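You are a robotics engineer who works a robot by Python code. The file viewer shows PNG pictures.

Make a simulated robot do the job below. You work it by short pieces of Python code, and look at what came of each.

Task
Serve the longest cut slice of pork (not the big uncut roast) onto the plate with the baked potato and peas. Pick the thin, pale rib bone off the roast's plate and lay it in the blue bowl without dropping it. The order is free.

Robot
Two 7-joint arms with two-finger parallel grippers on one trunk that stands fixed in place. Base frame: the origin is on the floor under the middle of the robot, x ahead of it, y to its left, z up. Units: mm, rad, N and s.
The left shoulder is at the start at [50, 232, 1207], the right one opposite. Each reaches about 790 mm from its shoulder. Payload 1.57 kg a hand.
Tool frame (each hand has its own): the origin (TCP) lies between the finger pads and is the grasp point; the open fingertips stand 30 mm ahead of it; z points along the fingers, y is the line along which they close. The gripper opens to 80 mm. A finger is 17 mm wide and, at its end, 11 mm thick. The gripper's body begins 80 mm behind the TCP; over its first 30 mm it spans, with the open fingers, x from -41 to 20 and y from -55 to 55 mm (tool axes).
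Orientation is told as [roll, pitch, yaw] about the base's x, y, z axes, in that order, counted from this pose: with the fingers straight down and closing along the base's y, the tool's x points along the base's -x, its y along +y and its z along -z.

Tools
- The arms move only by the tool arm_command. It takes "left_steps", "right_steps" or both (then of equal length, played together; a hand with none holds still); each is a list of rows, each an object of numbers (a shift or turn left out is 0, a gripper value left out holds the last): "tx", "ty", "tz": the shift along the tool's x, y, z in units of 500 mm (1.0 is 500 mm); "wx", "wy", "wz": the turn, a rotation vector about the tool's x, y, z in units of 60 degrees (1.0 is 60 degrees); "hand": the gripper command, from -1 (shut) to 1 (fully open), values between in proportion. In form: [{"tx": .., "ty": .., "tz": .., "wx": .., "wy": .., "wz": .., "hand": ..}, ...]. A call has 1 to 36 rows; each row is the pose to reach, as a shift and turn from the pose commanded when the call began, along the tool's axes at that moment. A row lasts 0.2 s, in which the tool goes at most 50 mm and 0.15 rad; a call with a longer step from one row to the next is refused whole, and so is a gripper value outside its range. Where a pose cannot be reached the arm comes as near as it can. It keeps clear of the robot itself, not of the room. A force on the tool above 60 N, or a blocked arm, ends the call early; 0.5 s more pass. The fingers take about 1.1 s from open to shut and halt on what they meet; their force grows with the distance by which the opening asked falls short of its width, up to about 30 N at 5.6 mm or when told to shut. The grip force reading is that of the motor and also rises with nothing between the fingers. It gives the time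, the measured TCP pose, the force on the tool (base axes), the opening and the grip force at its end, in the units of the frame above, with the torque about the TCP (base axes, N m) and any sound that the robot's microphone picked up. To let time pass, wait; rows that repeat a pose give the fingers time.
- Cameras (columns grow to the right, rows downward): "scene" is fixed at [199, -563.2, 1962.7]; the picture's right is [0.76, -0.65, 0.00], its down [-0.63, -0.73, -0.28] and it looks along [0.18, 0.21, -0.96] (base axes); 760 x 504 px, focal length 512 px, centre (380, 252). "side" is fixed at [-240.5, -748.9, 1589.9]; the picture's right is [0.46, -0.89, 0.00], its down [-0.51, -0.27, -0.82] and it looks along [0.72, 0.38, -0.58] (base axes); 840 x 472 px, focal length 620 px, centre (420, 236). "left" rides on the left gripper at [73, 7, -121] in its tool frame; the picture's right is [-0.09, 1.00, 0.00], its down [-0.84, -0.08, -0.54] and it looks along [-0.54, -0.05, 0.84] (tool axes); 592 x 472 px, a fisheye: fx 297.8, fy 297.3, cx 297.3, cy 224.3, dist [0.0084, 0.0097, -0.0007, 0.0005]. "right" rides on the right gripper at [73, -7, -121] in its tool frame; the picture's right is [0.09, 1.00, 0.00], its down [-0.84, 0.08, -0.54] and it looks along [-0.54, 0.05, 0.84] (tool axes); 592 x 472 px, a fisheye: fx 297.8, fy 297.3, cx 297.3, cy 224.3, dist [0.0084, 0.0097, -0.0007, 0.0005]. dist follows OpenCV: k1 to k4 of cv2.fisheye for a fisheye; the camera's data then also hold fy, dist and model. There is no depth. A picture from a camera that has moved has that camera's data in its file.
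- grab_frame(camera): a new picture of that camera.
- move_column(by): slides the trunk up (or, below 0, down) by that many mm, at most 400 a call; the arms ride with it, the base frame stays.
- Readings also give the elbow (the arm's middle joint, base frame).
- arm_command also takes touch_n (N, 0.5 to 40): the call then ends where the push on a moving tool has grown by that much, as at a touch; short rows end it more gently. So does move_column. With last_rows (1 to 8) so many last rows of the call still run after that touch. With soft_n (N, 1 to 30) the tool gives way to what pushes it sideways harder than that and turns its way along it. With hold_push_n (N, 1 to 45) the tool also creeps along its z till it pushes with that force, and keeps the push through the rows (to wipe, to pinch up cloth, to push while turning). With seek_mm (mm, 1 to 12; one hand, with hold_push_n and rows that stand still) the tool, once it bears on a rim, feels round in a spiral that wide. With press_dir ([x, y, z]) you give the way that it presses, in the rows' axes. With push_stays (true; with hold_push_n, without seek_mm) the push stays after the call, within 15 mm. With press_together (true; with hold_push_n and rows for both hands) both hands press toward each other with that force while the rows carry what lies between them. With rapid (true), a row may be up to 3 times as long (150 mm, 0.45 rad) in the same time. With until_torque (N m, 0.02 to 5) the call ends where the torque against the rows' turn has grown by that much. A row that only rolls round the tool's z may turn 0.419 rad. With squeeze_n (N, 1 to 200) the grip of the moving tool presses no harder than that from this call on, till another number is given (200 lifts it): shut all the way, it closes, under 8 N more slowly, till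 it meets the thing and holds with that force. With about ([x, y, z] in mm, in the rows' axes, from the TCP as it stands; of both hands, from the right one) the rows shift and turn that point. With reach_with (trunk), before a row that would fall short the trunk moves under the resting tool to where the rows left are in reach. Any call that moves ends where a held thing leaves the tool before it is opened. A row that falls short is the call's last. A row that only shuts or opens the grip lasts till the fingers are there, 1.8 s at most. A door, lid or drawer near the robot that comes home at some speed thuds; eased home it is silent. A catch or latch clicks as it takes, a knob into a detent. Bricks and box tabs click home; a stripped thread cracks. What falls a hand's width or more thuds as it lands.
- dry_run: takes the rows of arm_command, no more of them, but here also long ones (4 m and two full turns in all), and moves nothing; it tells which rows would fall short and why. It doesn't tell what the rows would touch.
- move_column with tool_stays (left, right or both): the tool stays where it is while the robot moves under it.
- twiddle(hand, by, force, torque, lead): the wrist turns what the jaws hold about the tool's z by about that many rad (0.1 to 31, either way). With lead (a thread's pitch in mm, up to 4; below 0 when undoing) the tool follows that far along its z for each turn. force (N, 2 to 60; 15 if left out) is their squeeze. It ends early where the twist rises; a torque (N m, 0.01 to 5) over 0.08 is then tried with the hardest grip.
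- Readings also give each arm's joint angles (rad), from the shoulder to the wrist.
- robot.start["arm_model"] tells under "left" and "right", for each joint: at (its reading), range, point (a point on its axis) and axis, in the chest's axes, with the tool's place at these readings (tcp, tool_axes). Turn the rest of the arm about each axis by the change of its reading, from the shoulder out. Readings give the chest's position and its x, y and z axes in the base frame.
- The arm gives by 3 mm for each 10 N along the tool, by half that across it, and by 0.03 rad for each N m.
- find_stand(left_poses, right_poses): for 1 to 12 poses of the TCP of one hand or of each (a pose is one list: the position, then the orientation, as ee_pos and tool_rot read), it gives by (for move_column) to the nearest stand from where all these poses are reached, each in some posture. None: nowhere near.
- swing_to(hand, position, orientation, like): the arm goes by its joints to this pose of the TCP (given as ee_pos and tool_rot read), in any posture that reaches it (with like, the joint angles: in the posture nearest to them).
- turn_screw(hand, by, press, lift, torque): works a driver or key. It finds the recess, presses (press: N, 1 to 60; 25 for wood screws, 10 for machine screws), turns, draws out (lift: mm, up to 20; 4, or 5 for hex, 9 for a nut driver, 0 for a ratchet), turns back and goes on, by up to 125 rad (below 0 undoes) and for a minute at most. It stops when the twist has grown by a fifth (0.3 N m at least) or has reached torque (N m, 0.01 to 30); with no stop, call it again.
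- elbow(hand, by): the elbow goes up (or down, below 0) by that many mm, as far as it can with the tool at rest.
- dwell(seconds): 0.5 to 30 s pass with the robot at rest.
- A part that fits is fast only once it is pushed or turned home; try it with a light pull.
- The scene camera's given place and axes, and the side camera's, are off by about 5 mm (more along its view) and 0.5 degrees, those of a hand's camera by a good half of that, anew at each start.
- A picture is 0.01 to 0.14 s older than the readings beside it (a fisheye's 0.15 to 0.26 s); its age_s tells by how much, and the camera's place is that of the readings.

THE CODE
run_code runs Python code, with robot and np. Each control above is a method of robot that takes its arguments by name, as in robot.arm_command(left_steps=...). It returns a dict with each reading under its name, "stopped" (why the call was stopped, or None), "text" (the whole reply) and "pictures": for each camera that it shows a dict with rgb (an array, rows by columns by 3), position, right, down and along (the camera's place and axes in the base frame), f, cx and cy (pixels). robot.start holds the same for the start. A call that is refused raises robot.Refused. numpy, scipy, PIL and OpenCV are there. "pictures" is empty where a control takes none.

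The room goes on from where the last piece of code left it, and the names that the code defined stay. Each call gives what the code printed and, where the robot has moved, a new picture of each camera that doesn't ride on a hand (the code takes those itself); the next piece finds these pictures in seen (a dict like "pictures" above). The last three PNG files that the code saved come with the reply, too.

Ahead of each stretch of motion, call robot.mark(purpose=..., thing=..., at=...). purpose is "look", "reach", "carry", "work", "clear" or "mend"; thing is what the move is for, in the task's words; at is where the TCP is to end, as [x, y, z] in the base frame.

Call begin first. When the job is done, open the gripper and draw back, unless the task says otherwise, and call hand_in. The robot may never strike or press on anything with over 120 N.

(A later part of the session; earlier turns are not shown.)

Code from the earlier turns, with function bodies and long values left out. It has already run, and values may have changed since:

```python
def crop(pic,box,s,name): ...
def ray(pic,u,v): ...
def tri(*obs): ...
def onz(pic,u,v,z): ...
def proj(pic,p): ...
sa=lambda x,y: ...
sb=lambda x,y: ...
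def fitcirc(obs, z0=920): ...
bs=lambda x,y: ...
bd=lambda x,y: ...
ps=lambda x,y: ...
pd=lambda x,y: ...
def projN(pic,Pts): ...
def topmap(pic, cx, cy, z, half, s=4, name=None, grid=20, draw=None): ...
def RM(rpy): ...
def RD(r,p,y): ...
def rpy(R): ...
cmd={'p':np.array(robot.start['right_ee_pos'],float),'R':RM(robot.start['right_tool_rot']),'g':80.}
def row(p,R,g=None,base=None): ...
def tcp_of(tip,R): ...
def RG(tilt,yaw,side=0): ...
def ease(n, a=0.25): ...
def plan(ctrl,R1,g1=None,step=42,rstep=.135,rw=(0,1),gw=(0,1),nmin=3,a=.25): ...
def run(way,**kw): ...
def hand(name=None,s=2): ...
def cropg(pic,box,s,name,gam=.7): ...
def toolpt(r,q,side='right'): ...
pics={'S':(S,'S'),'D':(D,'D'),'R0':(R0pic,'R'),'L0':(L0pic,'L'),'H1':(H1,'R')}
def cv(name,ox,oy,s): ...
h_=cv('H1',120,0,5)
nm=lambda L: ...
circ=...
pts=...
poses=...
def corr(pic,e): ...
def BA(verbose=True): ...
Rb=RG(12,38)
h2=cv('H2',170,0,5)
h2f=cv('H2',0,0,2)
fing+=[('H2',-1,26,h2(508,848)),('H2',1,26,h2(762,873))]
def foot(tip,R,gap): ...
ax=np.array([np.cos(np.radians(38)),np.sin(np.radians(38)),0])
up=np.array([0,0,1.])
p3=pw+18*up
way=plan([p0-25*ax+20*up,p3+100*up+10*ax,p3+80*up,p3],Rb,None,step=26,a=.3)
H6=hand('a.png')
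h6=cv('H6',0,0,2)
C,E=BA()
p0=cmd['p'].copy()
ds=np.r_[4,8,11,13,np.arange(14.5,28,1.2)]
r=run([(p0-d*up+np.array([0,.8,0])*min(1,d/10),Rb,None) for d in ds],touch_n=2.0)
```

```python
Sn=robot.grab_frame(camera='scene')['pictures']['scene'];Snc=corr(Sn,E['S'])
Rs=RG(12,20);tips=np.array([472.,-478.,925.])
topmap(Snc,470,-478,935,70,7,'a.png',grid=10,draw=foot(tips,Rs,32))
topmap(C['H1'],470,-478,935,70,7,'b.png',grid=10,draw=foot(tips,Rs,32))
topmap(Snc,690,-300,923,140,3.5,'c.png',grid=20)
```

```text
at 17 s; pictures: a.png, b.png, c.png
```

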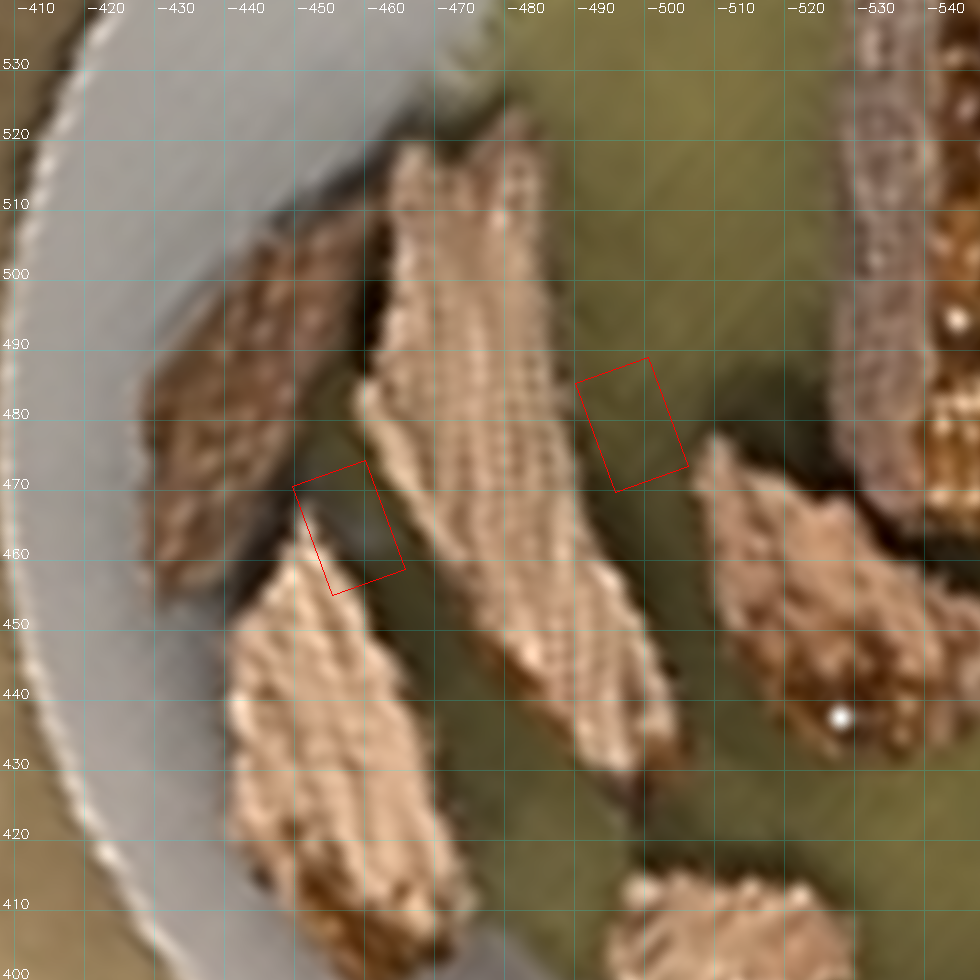

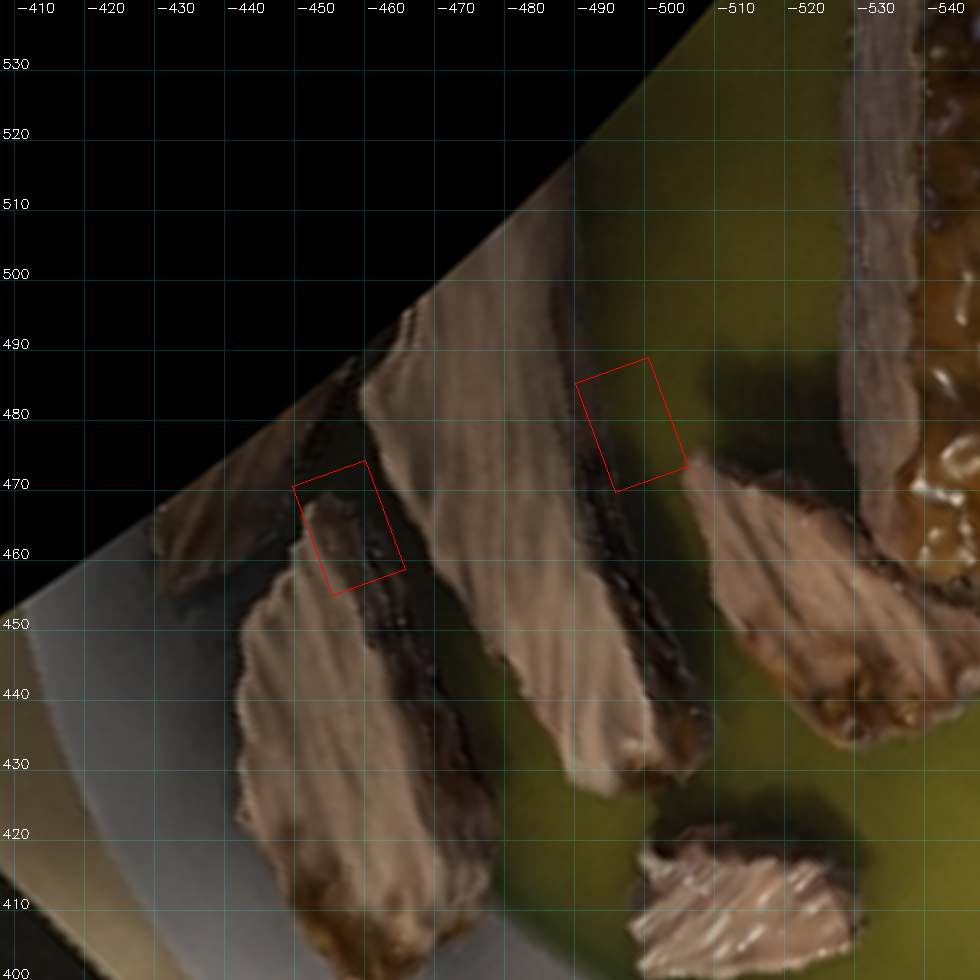

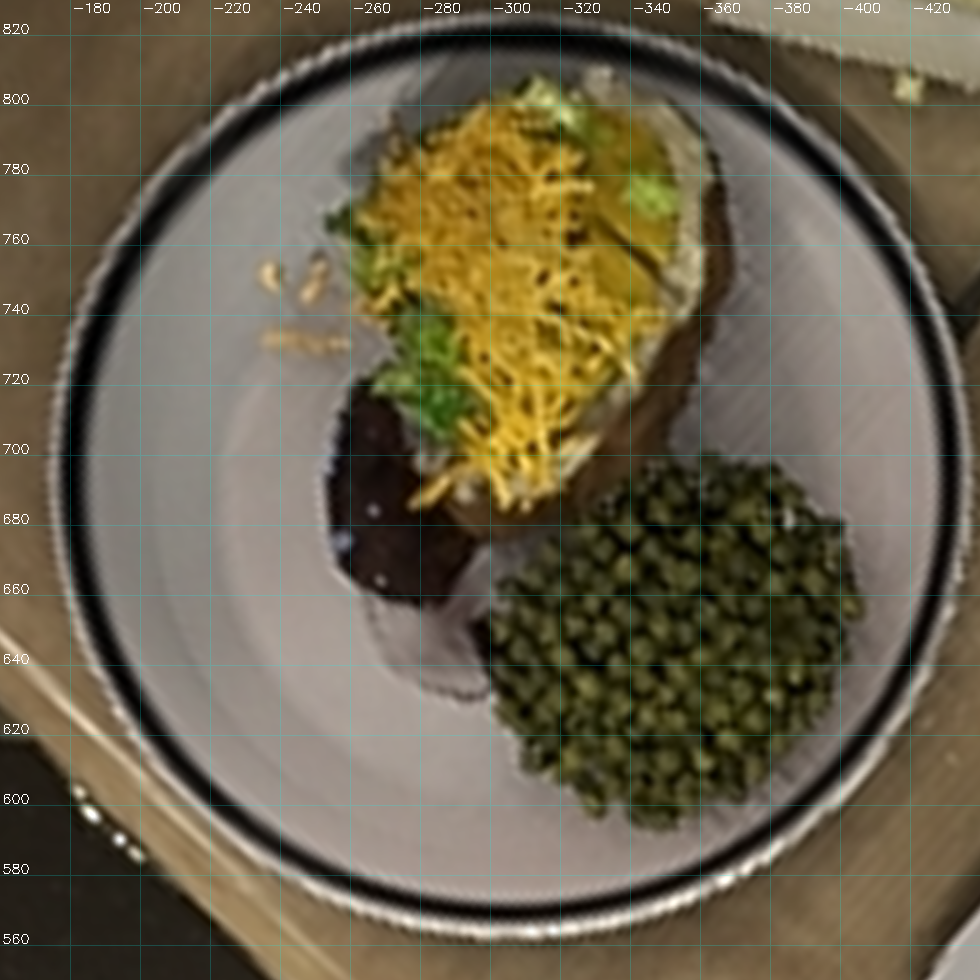

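```python
p0=cmd['p'].copy()
robot.mark(purpose='clear',thing='rib bone',at=[float(x) for x in p0+75*up])
r=run([(p0,cmd['R'],25.)])
Rs=RG(12,24);tips=np.array([464.,-480.5,925.]);pS=tcp_of(tips,Rs);hS=pS-72*Rs[:,2]
way=plan([p0+100*up,p0+125*up,hS+np.array([-40,-45,35]),hS+18*up,hS],Rs,32,step=38,rw=(.2,.95),gw=(.25,.8),a=.25)
print([ (p+30*R[:,2]).round(0).tolist() for p,R,_ in way])
print(robot.dry_run(right_steps=[row(*w) for w in way])['text'])
H8=hand('a.png')
```

```text
clock: 17.9
right_ee_pos: [300.8, -689.6, 954.0]
right_tool_rot: [0.002, 0.208, -2.479]
right_force: [-0.2, 0.4, 0.2]
right_mean force: [0.21, 0.36, 0.25]
right_torque: [-0.03, -0.03, 0.0]
right_finger_gap: 25.3
right_grasp_force: 0.1
right_joint angles: [0.005, 1.703, -0.471, 0.967, -0.965, 1.234, -1.424]
right_elbow: [66.3, -524.7, 1238.5]
right joints allow a turn about the tool's z of: [5.061, -1.571]
trunk travel left (down, up): [-374.0, 69.0]
chest position: [-0.4, 0.8, 1205.0]
cmd [ 301.9 -690.5  954.8] [ 0.004  0.208 -2.479]
[[307.0, -687.0, 930.0], [307.0, -687.0, 949.0], [309.0, -683.0, 981.0], [320.0, -668.0, 1011.0], [338.0, -641.0, 1025.0], [359.0, -611.0, 1029.0], [379.0, -582.0, 1028.0], [400.0, -553.0, 1025.0], [421.0, -525.0, 1019.0], [440.0, -500.0, 1010.0], [449.0, -488.0, 1000.0], [450.0, -487.0, 995.0]]
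every row is in reach
at 18 s; pictures: scene, side, a.png
```

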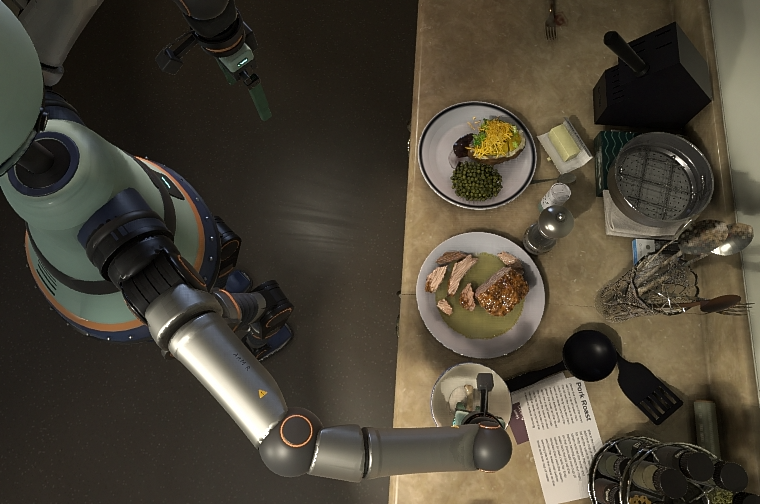

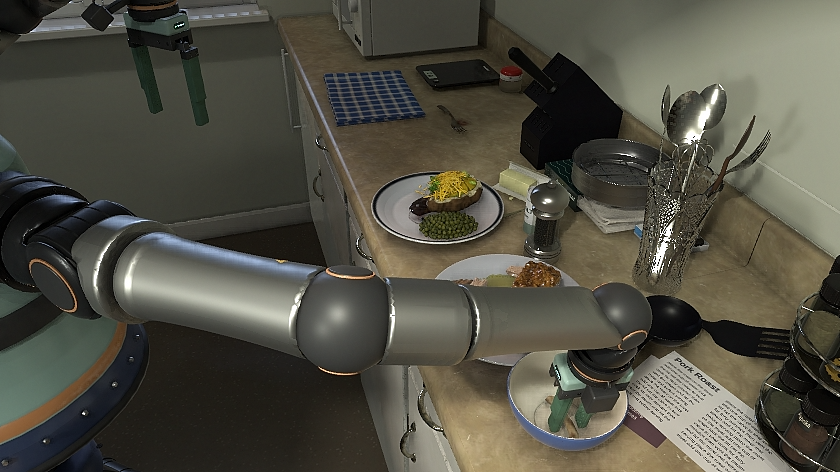

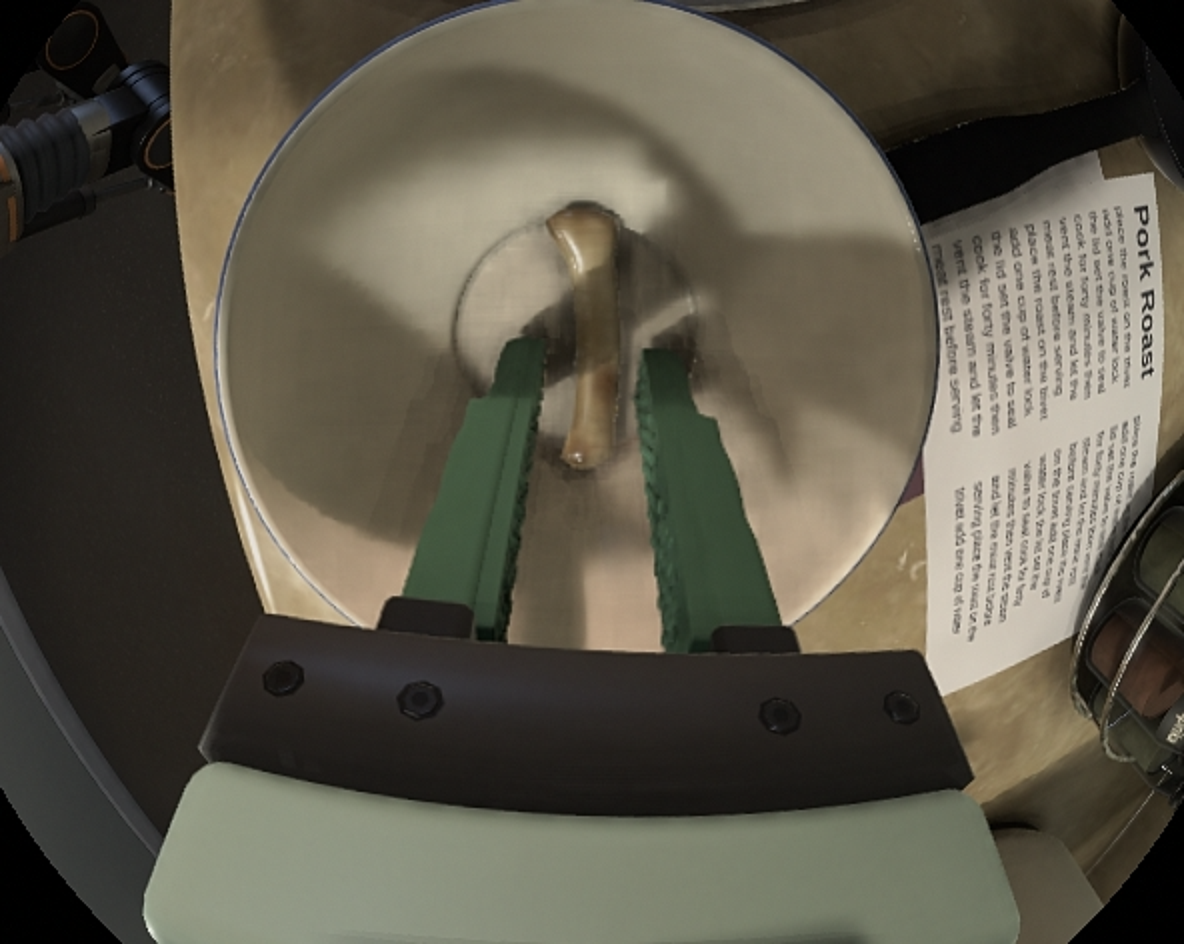

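```python
robot.mark(purpose='reach',thing='longest cut slice of pork',at=[float(x) for x in pS])
r=run(way)
H9=hand('a.png');poses['H9']=(np.array(r['right_ee_pos']),RM(r['right_tool_rot']))
cropg(H9,(190,30,410,230),5,'b.png')
H9c=corr(H9,E['R'])
topmap(H9c,470,-478,935,70,7,'c.png',grid=10,draw=foot(tips,Rs,30))
```

```text
clock: 20.6
right_ee_pos: [444.0, -488.6, 1023.5]
right_tool_rot: [-0.002, 0.208, -2.721]
right_force: [0.3, -0.5, -0.6]
right_torque: [0.01, 0.0, 0.02]
right_finger_gap: 32.2
right_grasp_force: 0.1
right_joint angles: [-0.476, 2.159, 0.003, 1.513, -0.84, 0.946, -0.534]
right_elbow: [143.4, -477.2, 1339.5]
right joints allow a turn about the tool's z of: [4.014, -2.618]
trunk travel left (down, up): [-374.0, 69.0]
chest position: [-0.5, 1.2, 1205.0]
cmd [ 444.6 -489.1 1024.8] [ 0.     0.209 -2.723]
at 21 s; pictures: scene, side, a.png, b.png, c.png
```

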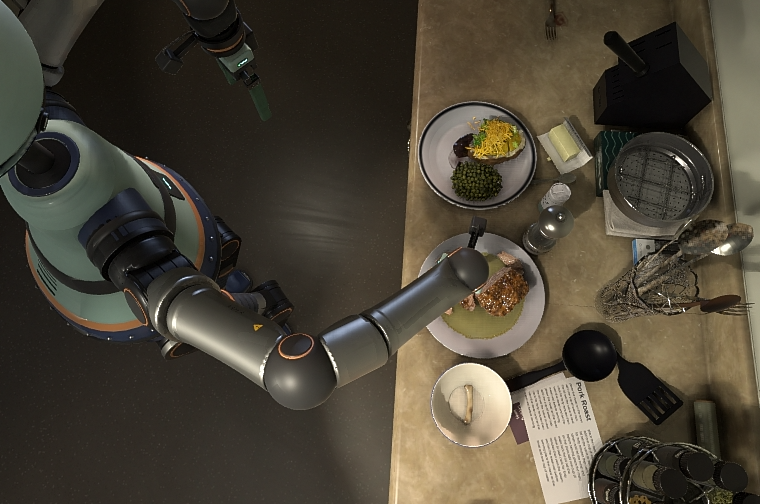

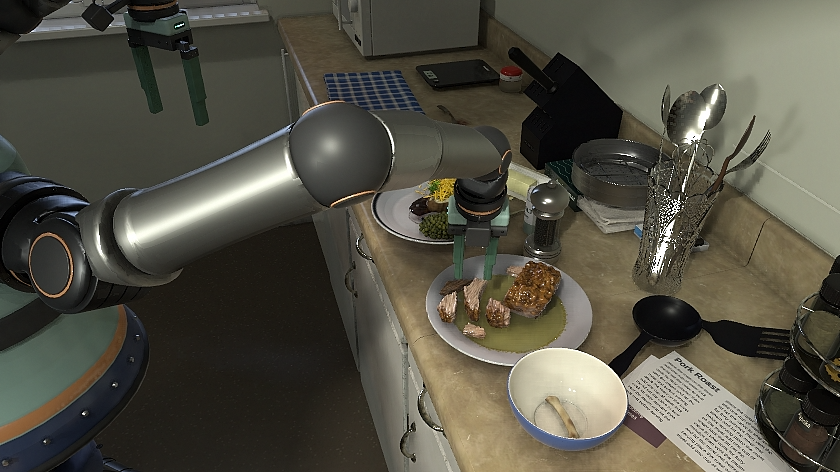

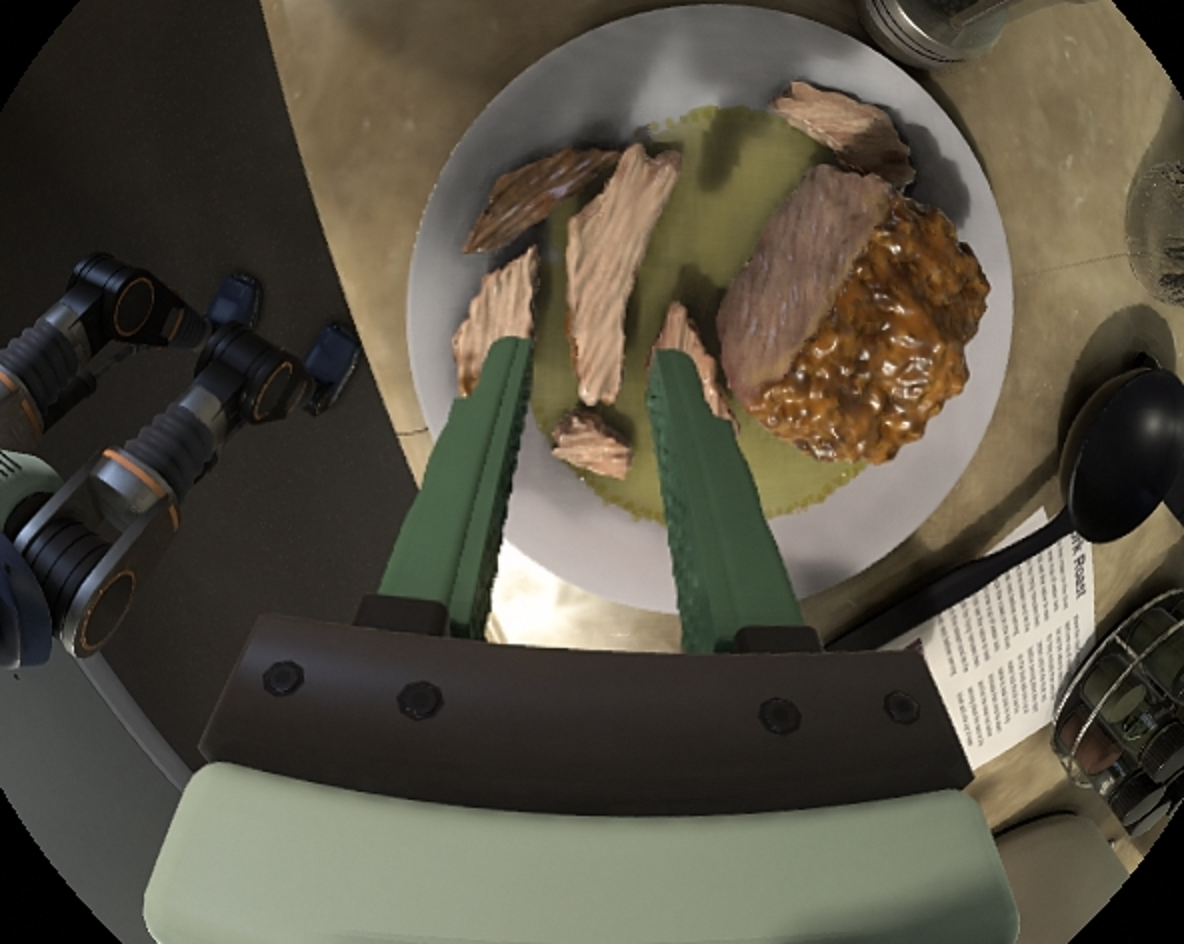

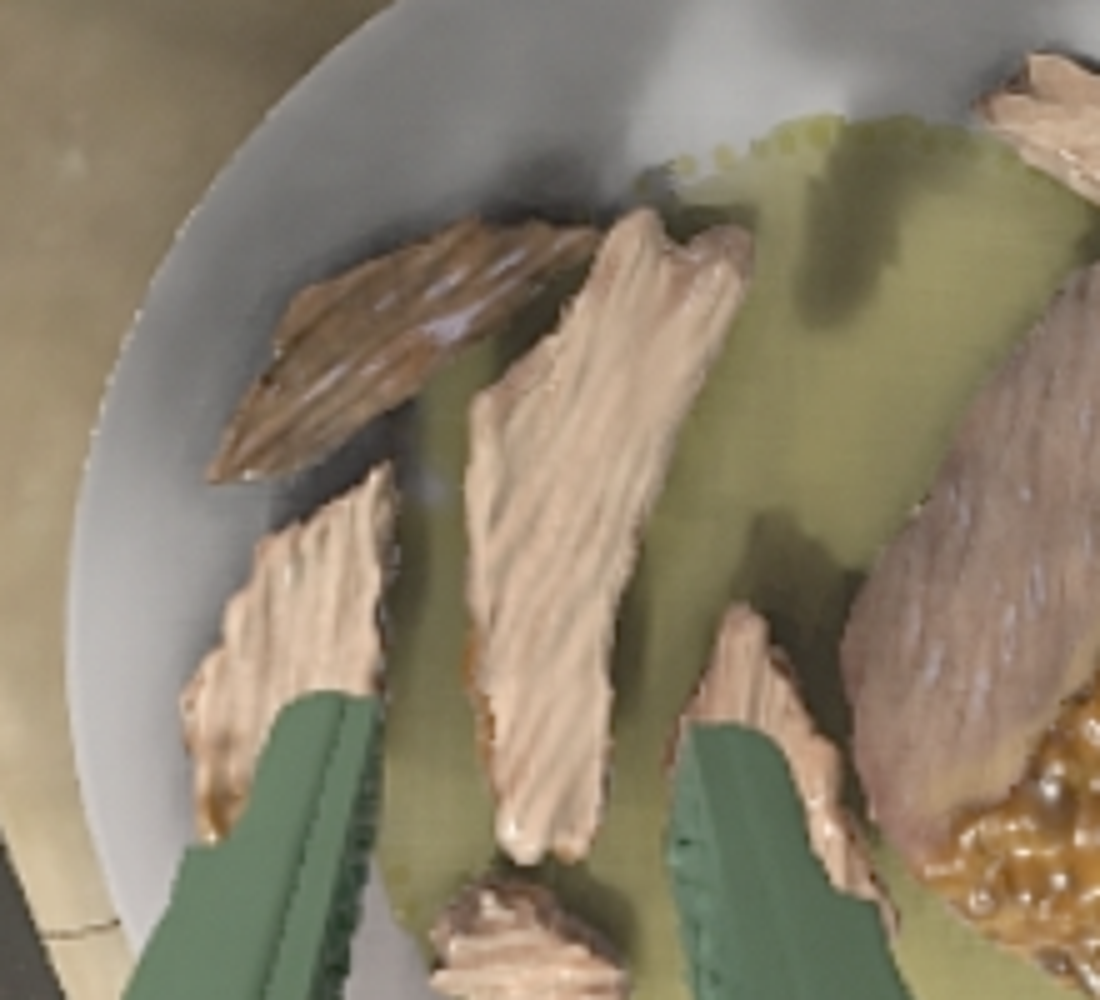

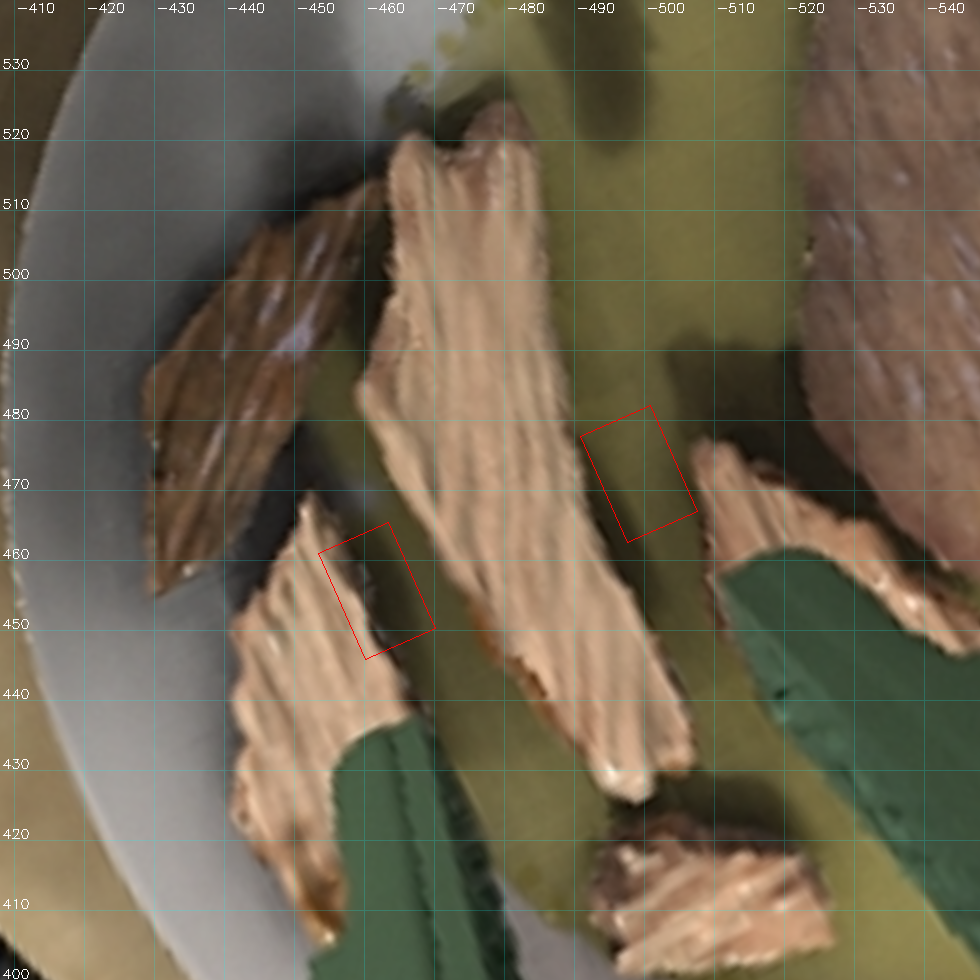

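```python
pics['H9']=(H9,'R');h9=cv('H9',190,30,5);h9f=cv('H9',0,0,2)
circ['plate']+=[h9f(*p) for p in [(407,300),(1014,290),(715,4),(500,93),(935,92),(530,553),(900,545)]]
pts['lefttip'].append(h9(386,463));pts['darktip'].append(h9(208,481));pts['chunktip'].append(h9(740,603));pts['corner'].append(h9(477,398))
pts['tip1'].append(h9(643,210));pts['tip2'].append(h9(738,228));pts['smallb'].append(h9f(625,478));pts['smallc'].append(h9f(552,453))
pts['nearL']=[h_(392,430),h9(515,845),h2f(340,175)]
pts['notch']=[h_(432,455),h9(550,850),h2(55,480)]
pts['leftcor']=[h_(283,122),h9(258,542),h2f(283,22)]
pts.pop('slicenear');pts.pop('seam')
fing+=[('H9',-1,32.2,h9(381,698)),('H9',1,32.2,h9(691,723))]
C,E=BA()
topmap(C['H9'],462,-481,937,45,11,'a.png',grid=5)
topmap(C['H1'],462,-481,937,45,11,'b.png',grid=5)
```

```text
rms 1.02 max 5.6
S [0.2 1.5 3.9] [-0.37 -0.4   0.39]
D [ 4.7 -1.8 -4.8] [-0.33  0.25  0.32]
R [1.  1.7 2.6] [-0.04  0.1   0.09]
L [-0.8  2.2  2.7] [-0.06  0.03 -0.13]
finger [ 8.2  0.9 30. ]
plate [ 479.5 -538.5  931.6  131.2] [0.7 0.6 2.2 0.4]
juice [ 478.9 -537.9  920.6   96.2] [0.8 0.7 2.3 0.4]
bowl [ 310.2 -677.6  978.9   74.3] [0.7 0.6 2.2 0.4]
bowlbot [ 310.5 -677.1  916.5   34.6] [0.8 0.7 2.7 0.4]
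pot [ 691.2 -309.1  932.2  130.8] [2.  1.2 2.9 0.6]
spot [ 437.4 -583.6  923.7] [0.9 0.9 2.9]
lefttip [ 468.3 -451.8  931.2] [1.  1.  2.7]
darktip [ 454.9 -429.6  931.3] [1.  1.  2.7]
smallc [ 396.8 -497.3  923.1] [0.9 0.8 2.6]
chunktip [ 474.8 -507.2  934.6] [0.9 0.9 2.9]
corner [ 483.6 -459.4  934. ] [1.  1.1 3. ]
tip1 [ 520.3 -465.7  927.7] [1.6 1.1 3.2]
tip2 [ 526.9 -481.4  924. ] [1.8 1.3 3.3]
cheese [ 752.7 -238.4  921.1] [3.3 1.9 3.9]
crumb [ 810.7 -419.9  910.9] [4.7 2.3 5.2]
boneend [ 419.4 -595.   921.9] [0.9 0.9 2.5]
smallb [ 402.5 -529.3  925.6] [1.5 0.8 4.3]
chunkspot [ 440.1 -529.6  948.8] [ 4.   5.  31.6]
leftbot [ 396.6 -461.4  934.5] [ 4.   5.8 11.2]
nearL [ 429.9 -495.2  945. ] [1.  1.  3.5]
notch [ 429.7 -501.   939. ] [1.1 1.  3.8]
leftcor [ 450.4 -440.2  929.3] [1.  2.1 4.3]
at 21 s; pictures: a.png, b.png
```

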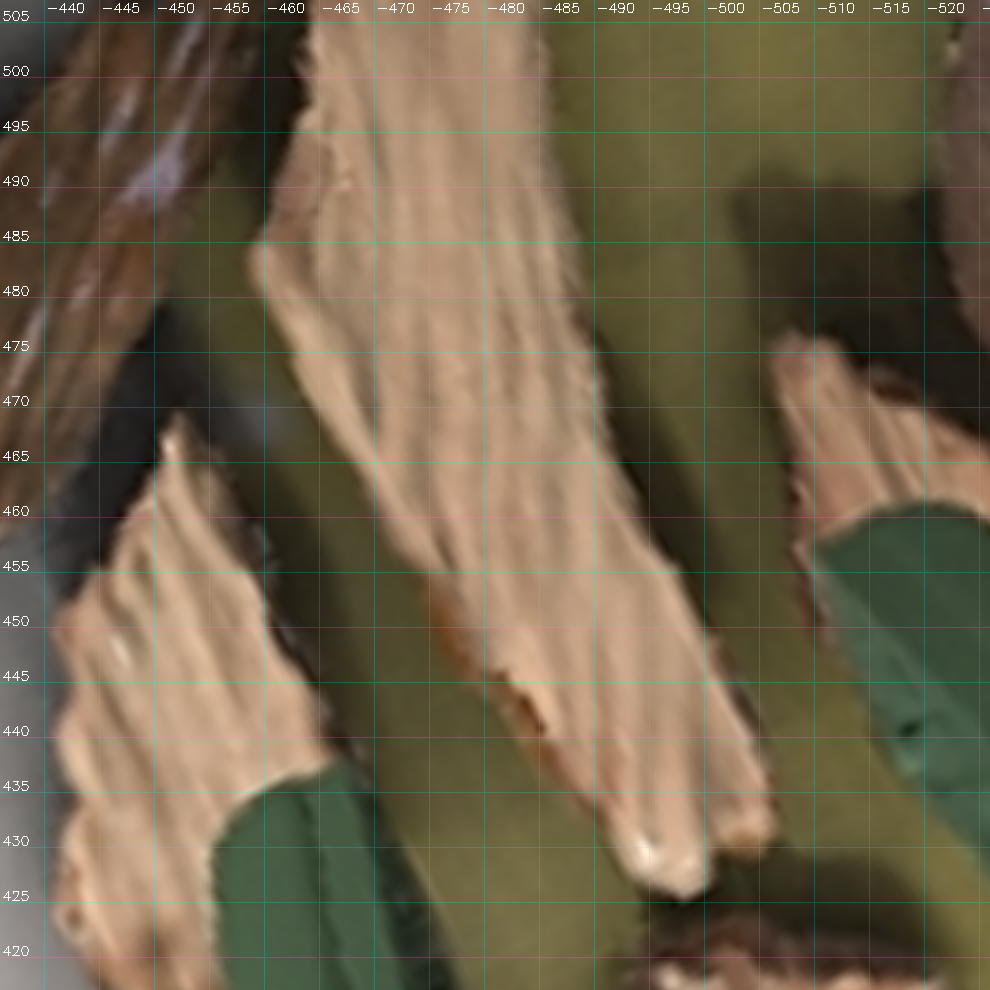

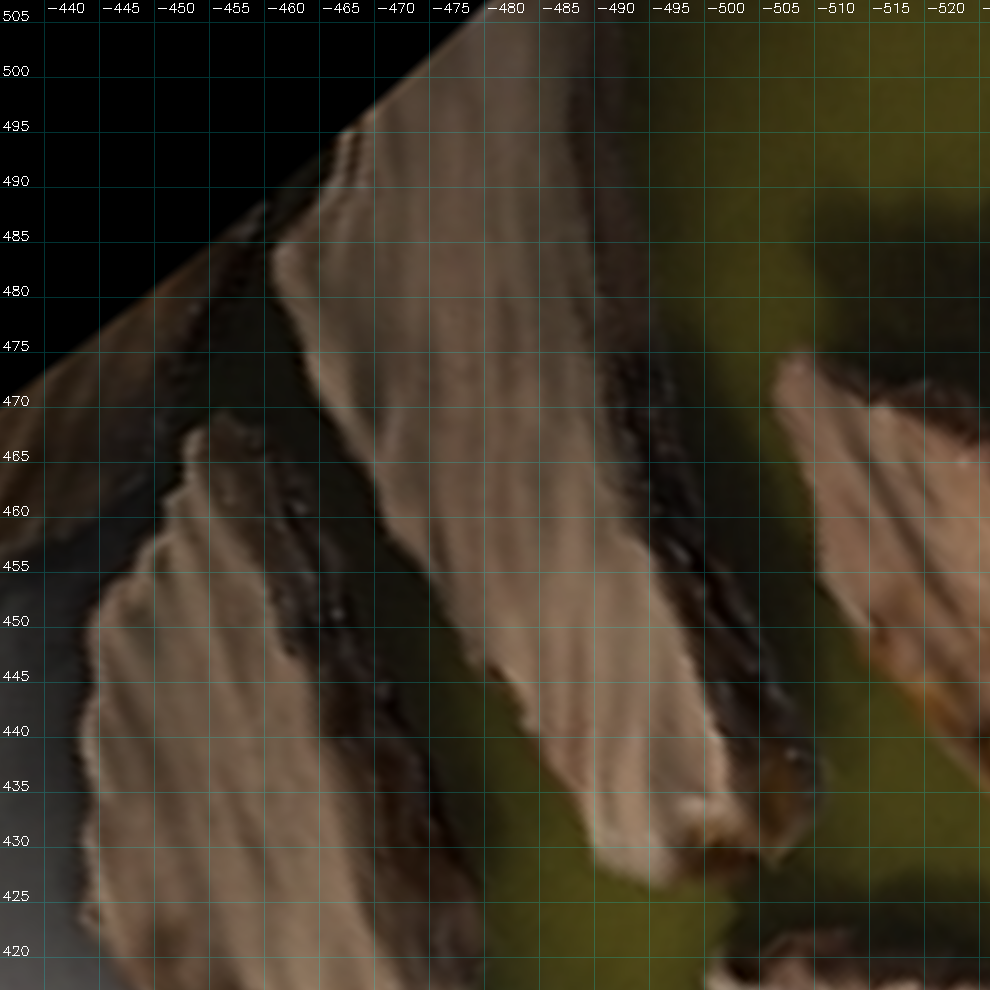

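```python
Rs=RG(12,27);tips=np.array([461.2,-483.1,925.]);pS=tcp_of(tips,Rs)
robot.mark(purpose='reach',thing='longest cut slice of pork',at=[float(x) for x in pS])
p2=pS-22*Rs[:,2]
r=run(plan([p2-25*Rs[:,2],p2],Rs,26,step=16,rw=(0,.7),gw=(0,.6)))
H10=hand('a.png');poses['H10']=(np.array(r['right_ee_pos']),RM(r['right_tool_rot']))
H10c=corr(H10,E['R'])
tn=toolpt(r,(0,0,30));Rn=RM(r['right_tool_rot']);print('tip',tn.round(1),'lands',(tn+22*Rn[:,2]).round(1))
topmap(H10c,462,-481,937,45,11,'b.png',grid=5,draw=foot(tn+Rn[:,2]*(tn[2]-937)/.978,Rn,26))
cropg(robot.grab_frame(camera='side')['pictures']['side'],(425,245,535,355),9,'c.png')
```

```text
clock: 22.3
right_ee_pos: [451.9, -487.4, 977.1]
right_tool_rot: [-0.002, 0.211, -2.671]
right_force: [-0.1, 0.9, 0.8]
right_torque: [0.0, 0.03, -0.03]
right_finger_gap: 26.0
right_grasp_force: 0.1
right_joint angles: [-0.66, 2.136, 0.084, 1.473, -0.845, 0.855, -0.599]
right_elbow: [161.8, -480.0, 1317.3]
right joints allow a turn about the tool's z of: [4.189, -2.443]
trunk travel left (down, up): [-374.0, 69.0]
chest position: [-0.6, 1.2, 1205.0]
cmd [ 451.6 -488.   975.9] [ 0.     0.209 -2.67 ]
tip [ 457.5 -484.5  947.8] lands [ 461.6 -482.4  926.3]
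at 23 s; pictures: scene, side, a.png, b.png, c.png
```

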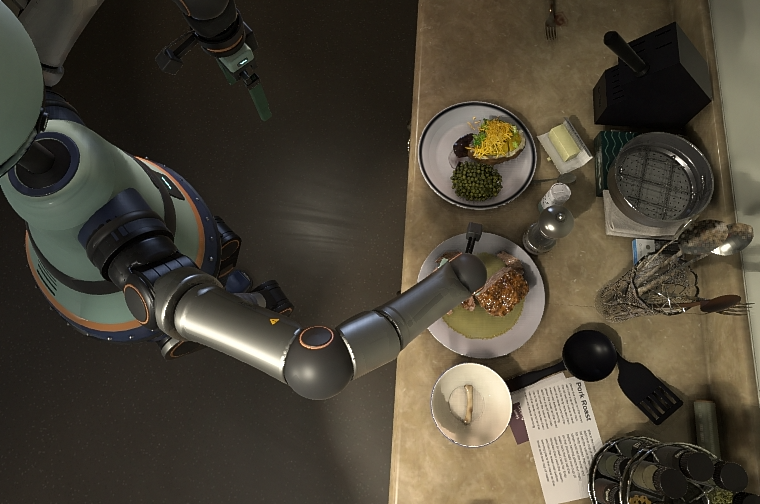

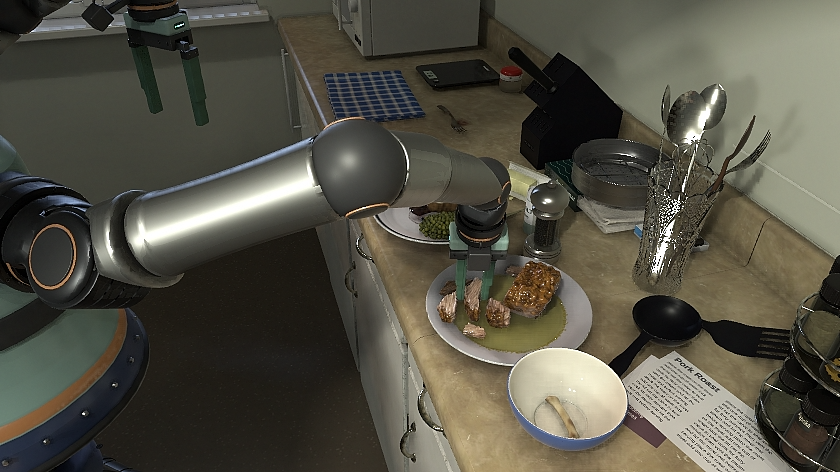

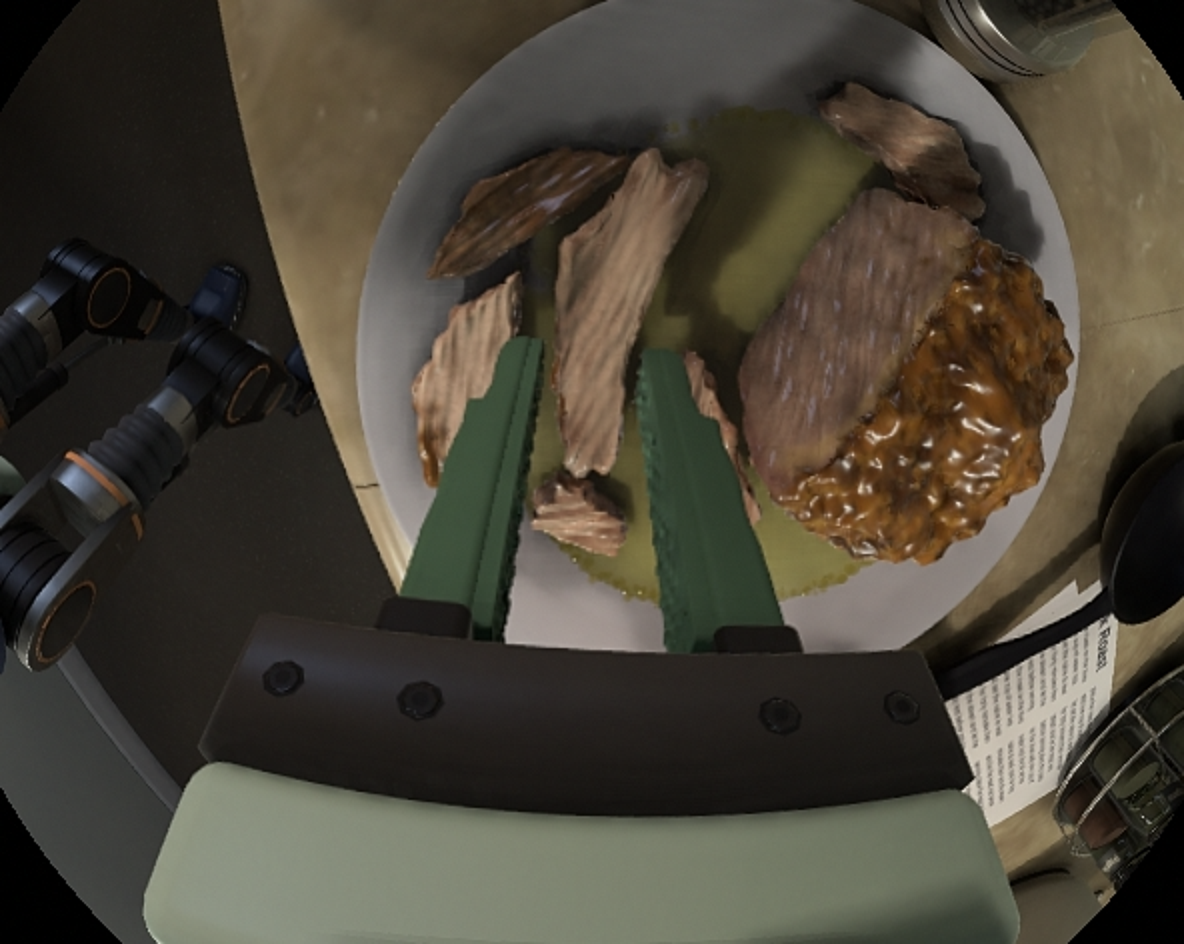

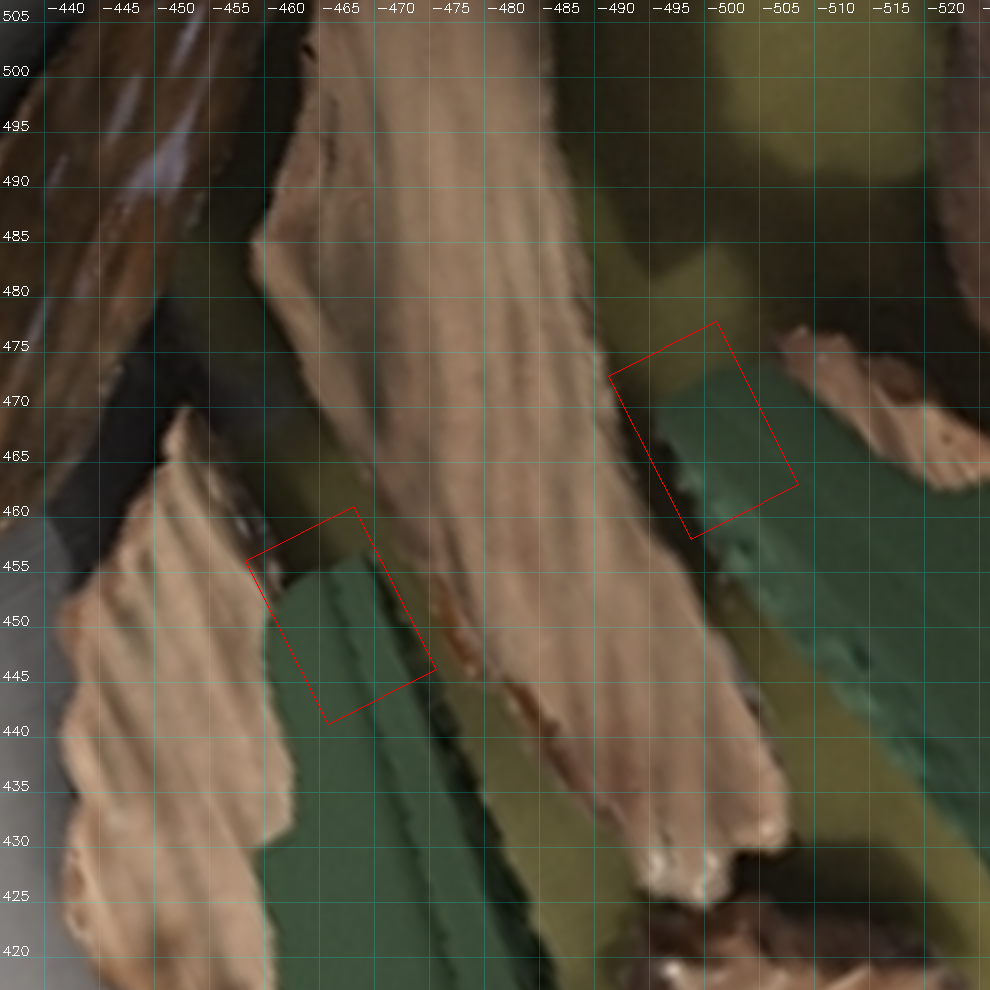

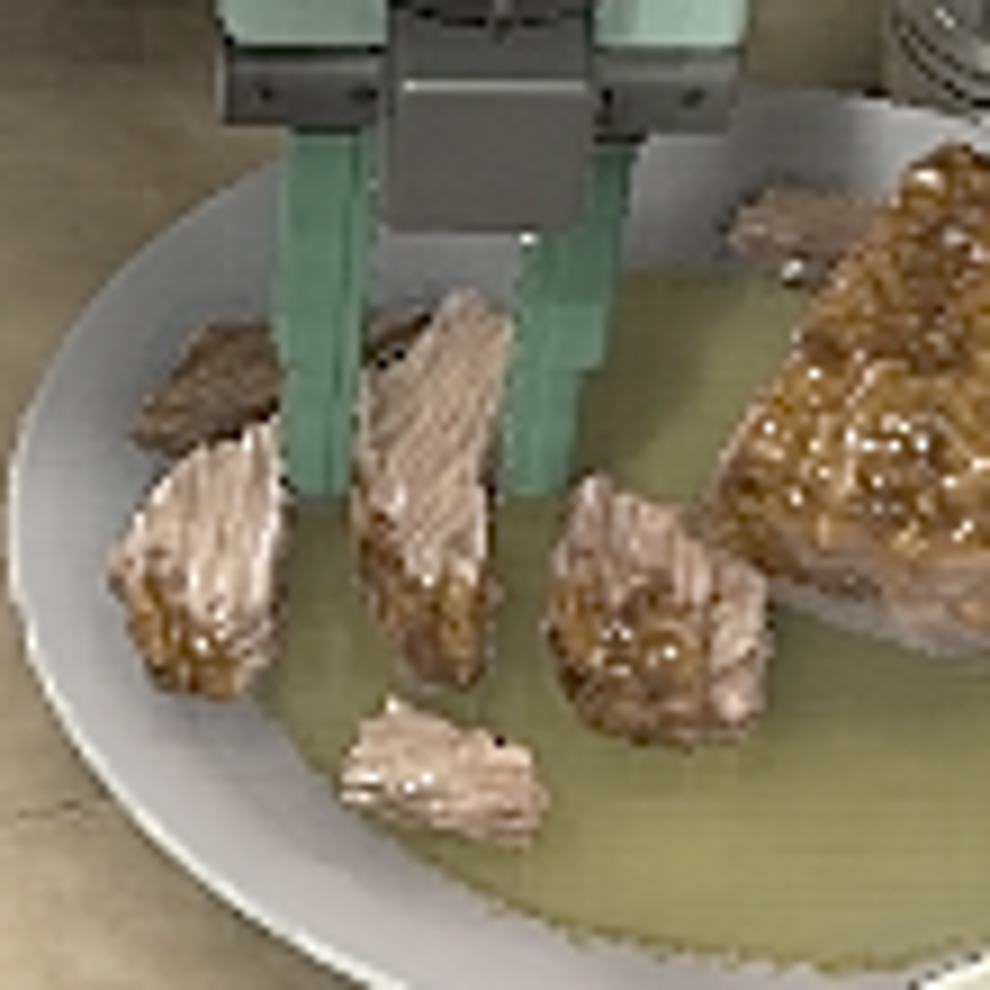

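```python
nl=np.array([-.454,.891,0]);p0=cmd['p'].copy()
ds=[3,6,9,12,15,18,20.5,22.5]
r=run([(p0+d*Rs[:,2]-.7*nl*min(1,d/5),Rs,None) for d in ds],touch_n=3.0)
print('tip',toolpt(r,(0,0,30)).round(1))
H11=hand('a.png')
cropg(robot.grab_frame(camera='side')['pictures']['side'],(425,245,535,355),9,'c.png')
```

```text
clock: 24.9
right_ee_pos: [454.0, -487.7, 966.8]
right_tool_rot: [-0.002, 0.211, -2.674]
right_force: [-0.8, 0.3, 1.0]
right_torque: [0.0, 0.0, 0.0]
right_finger_gap: 26.1
right_grasp_force: 0.4
right_joint angles: [-0.703, 2.136, 0.101, 1.461, -0.841, 0.833, -0.602]
right_elbow: [169.4, -481.9, 1313.2]
right joints allow a turn about the tool's z of: [4.189, -2.443]
trunk travel left (down, up): [-373.0, 69.0]
chest position: [-0.7, 1.4, 1205.0]
stopped in row 6 (right hand): the force on the tool changed by as much as was asked; the commanded pose now lies on the row's line, as far along as the tool got
cmd [ 454.  -487.7  966.8] [-2.000e-03  2.110e-01 -2.674e+00]
tip [ 459.6 -484.8  937.5]
at 26 s; pictures: scene, side, a.png, c.png
```

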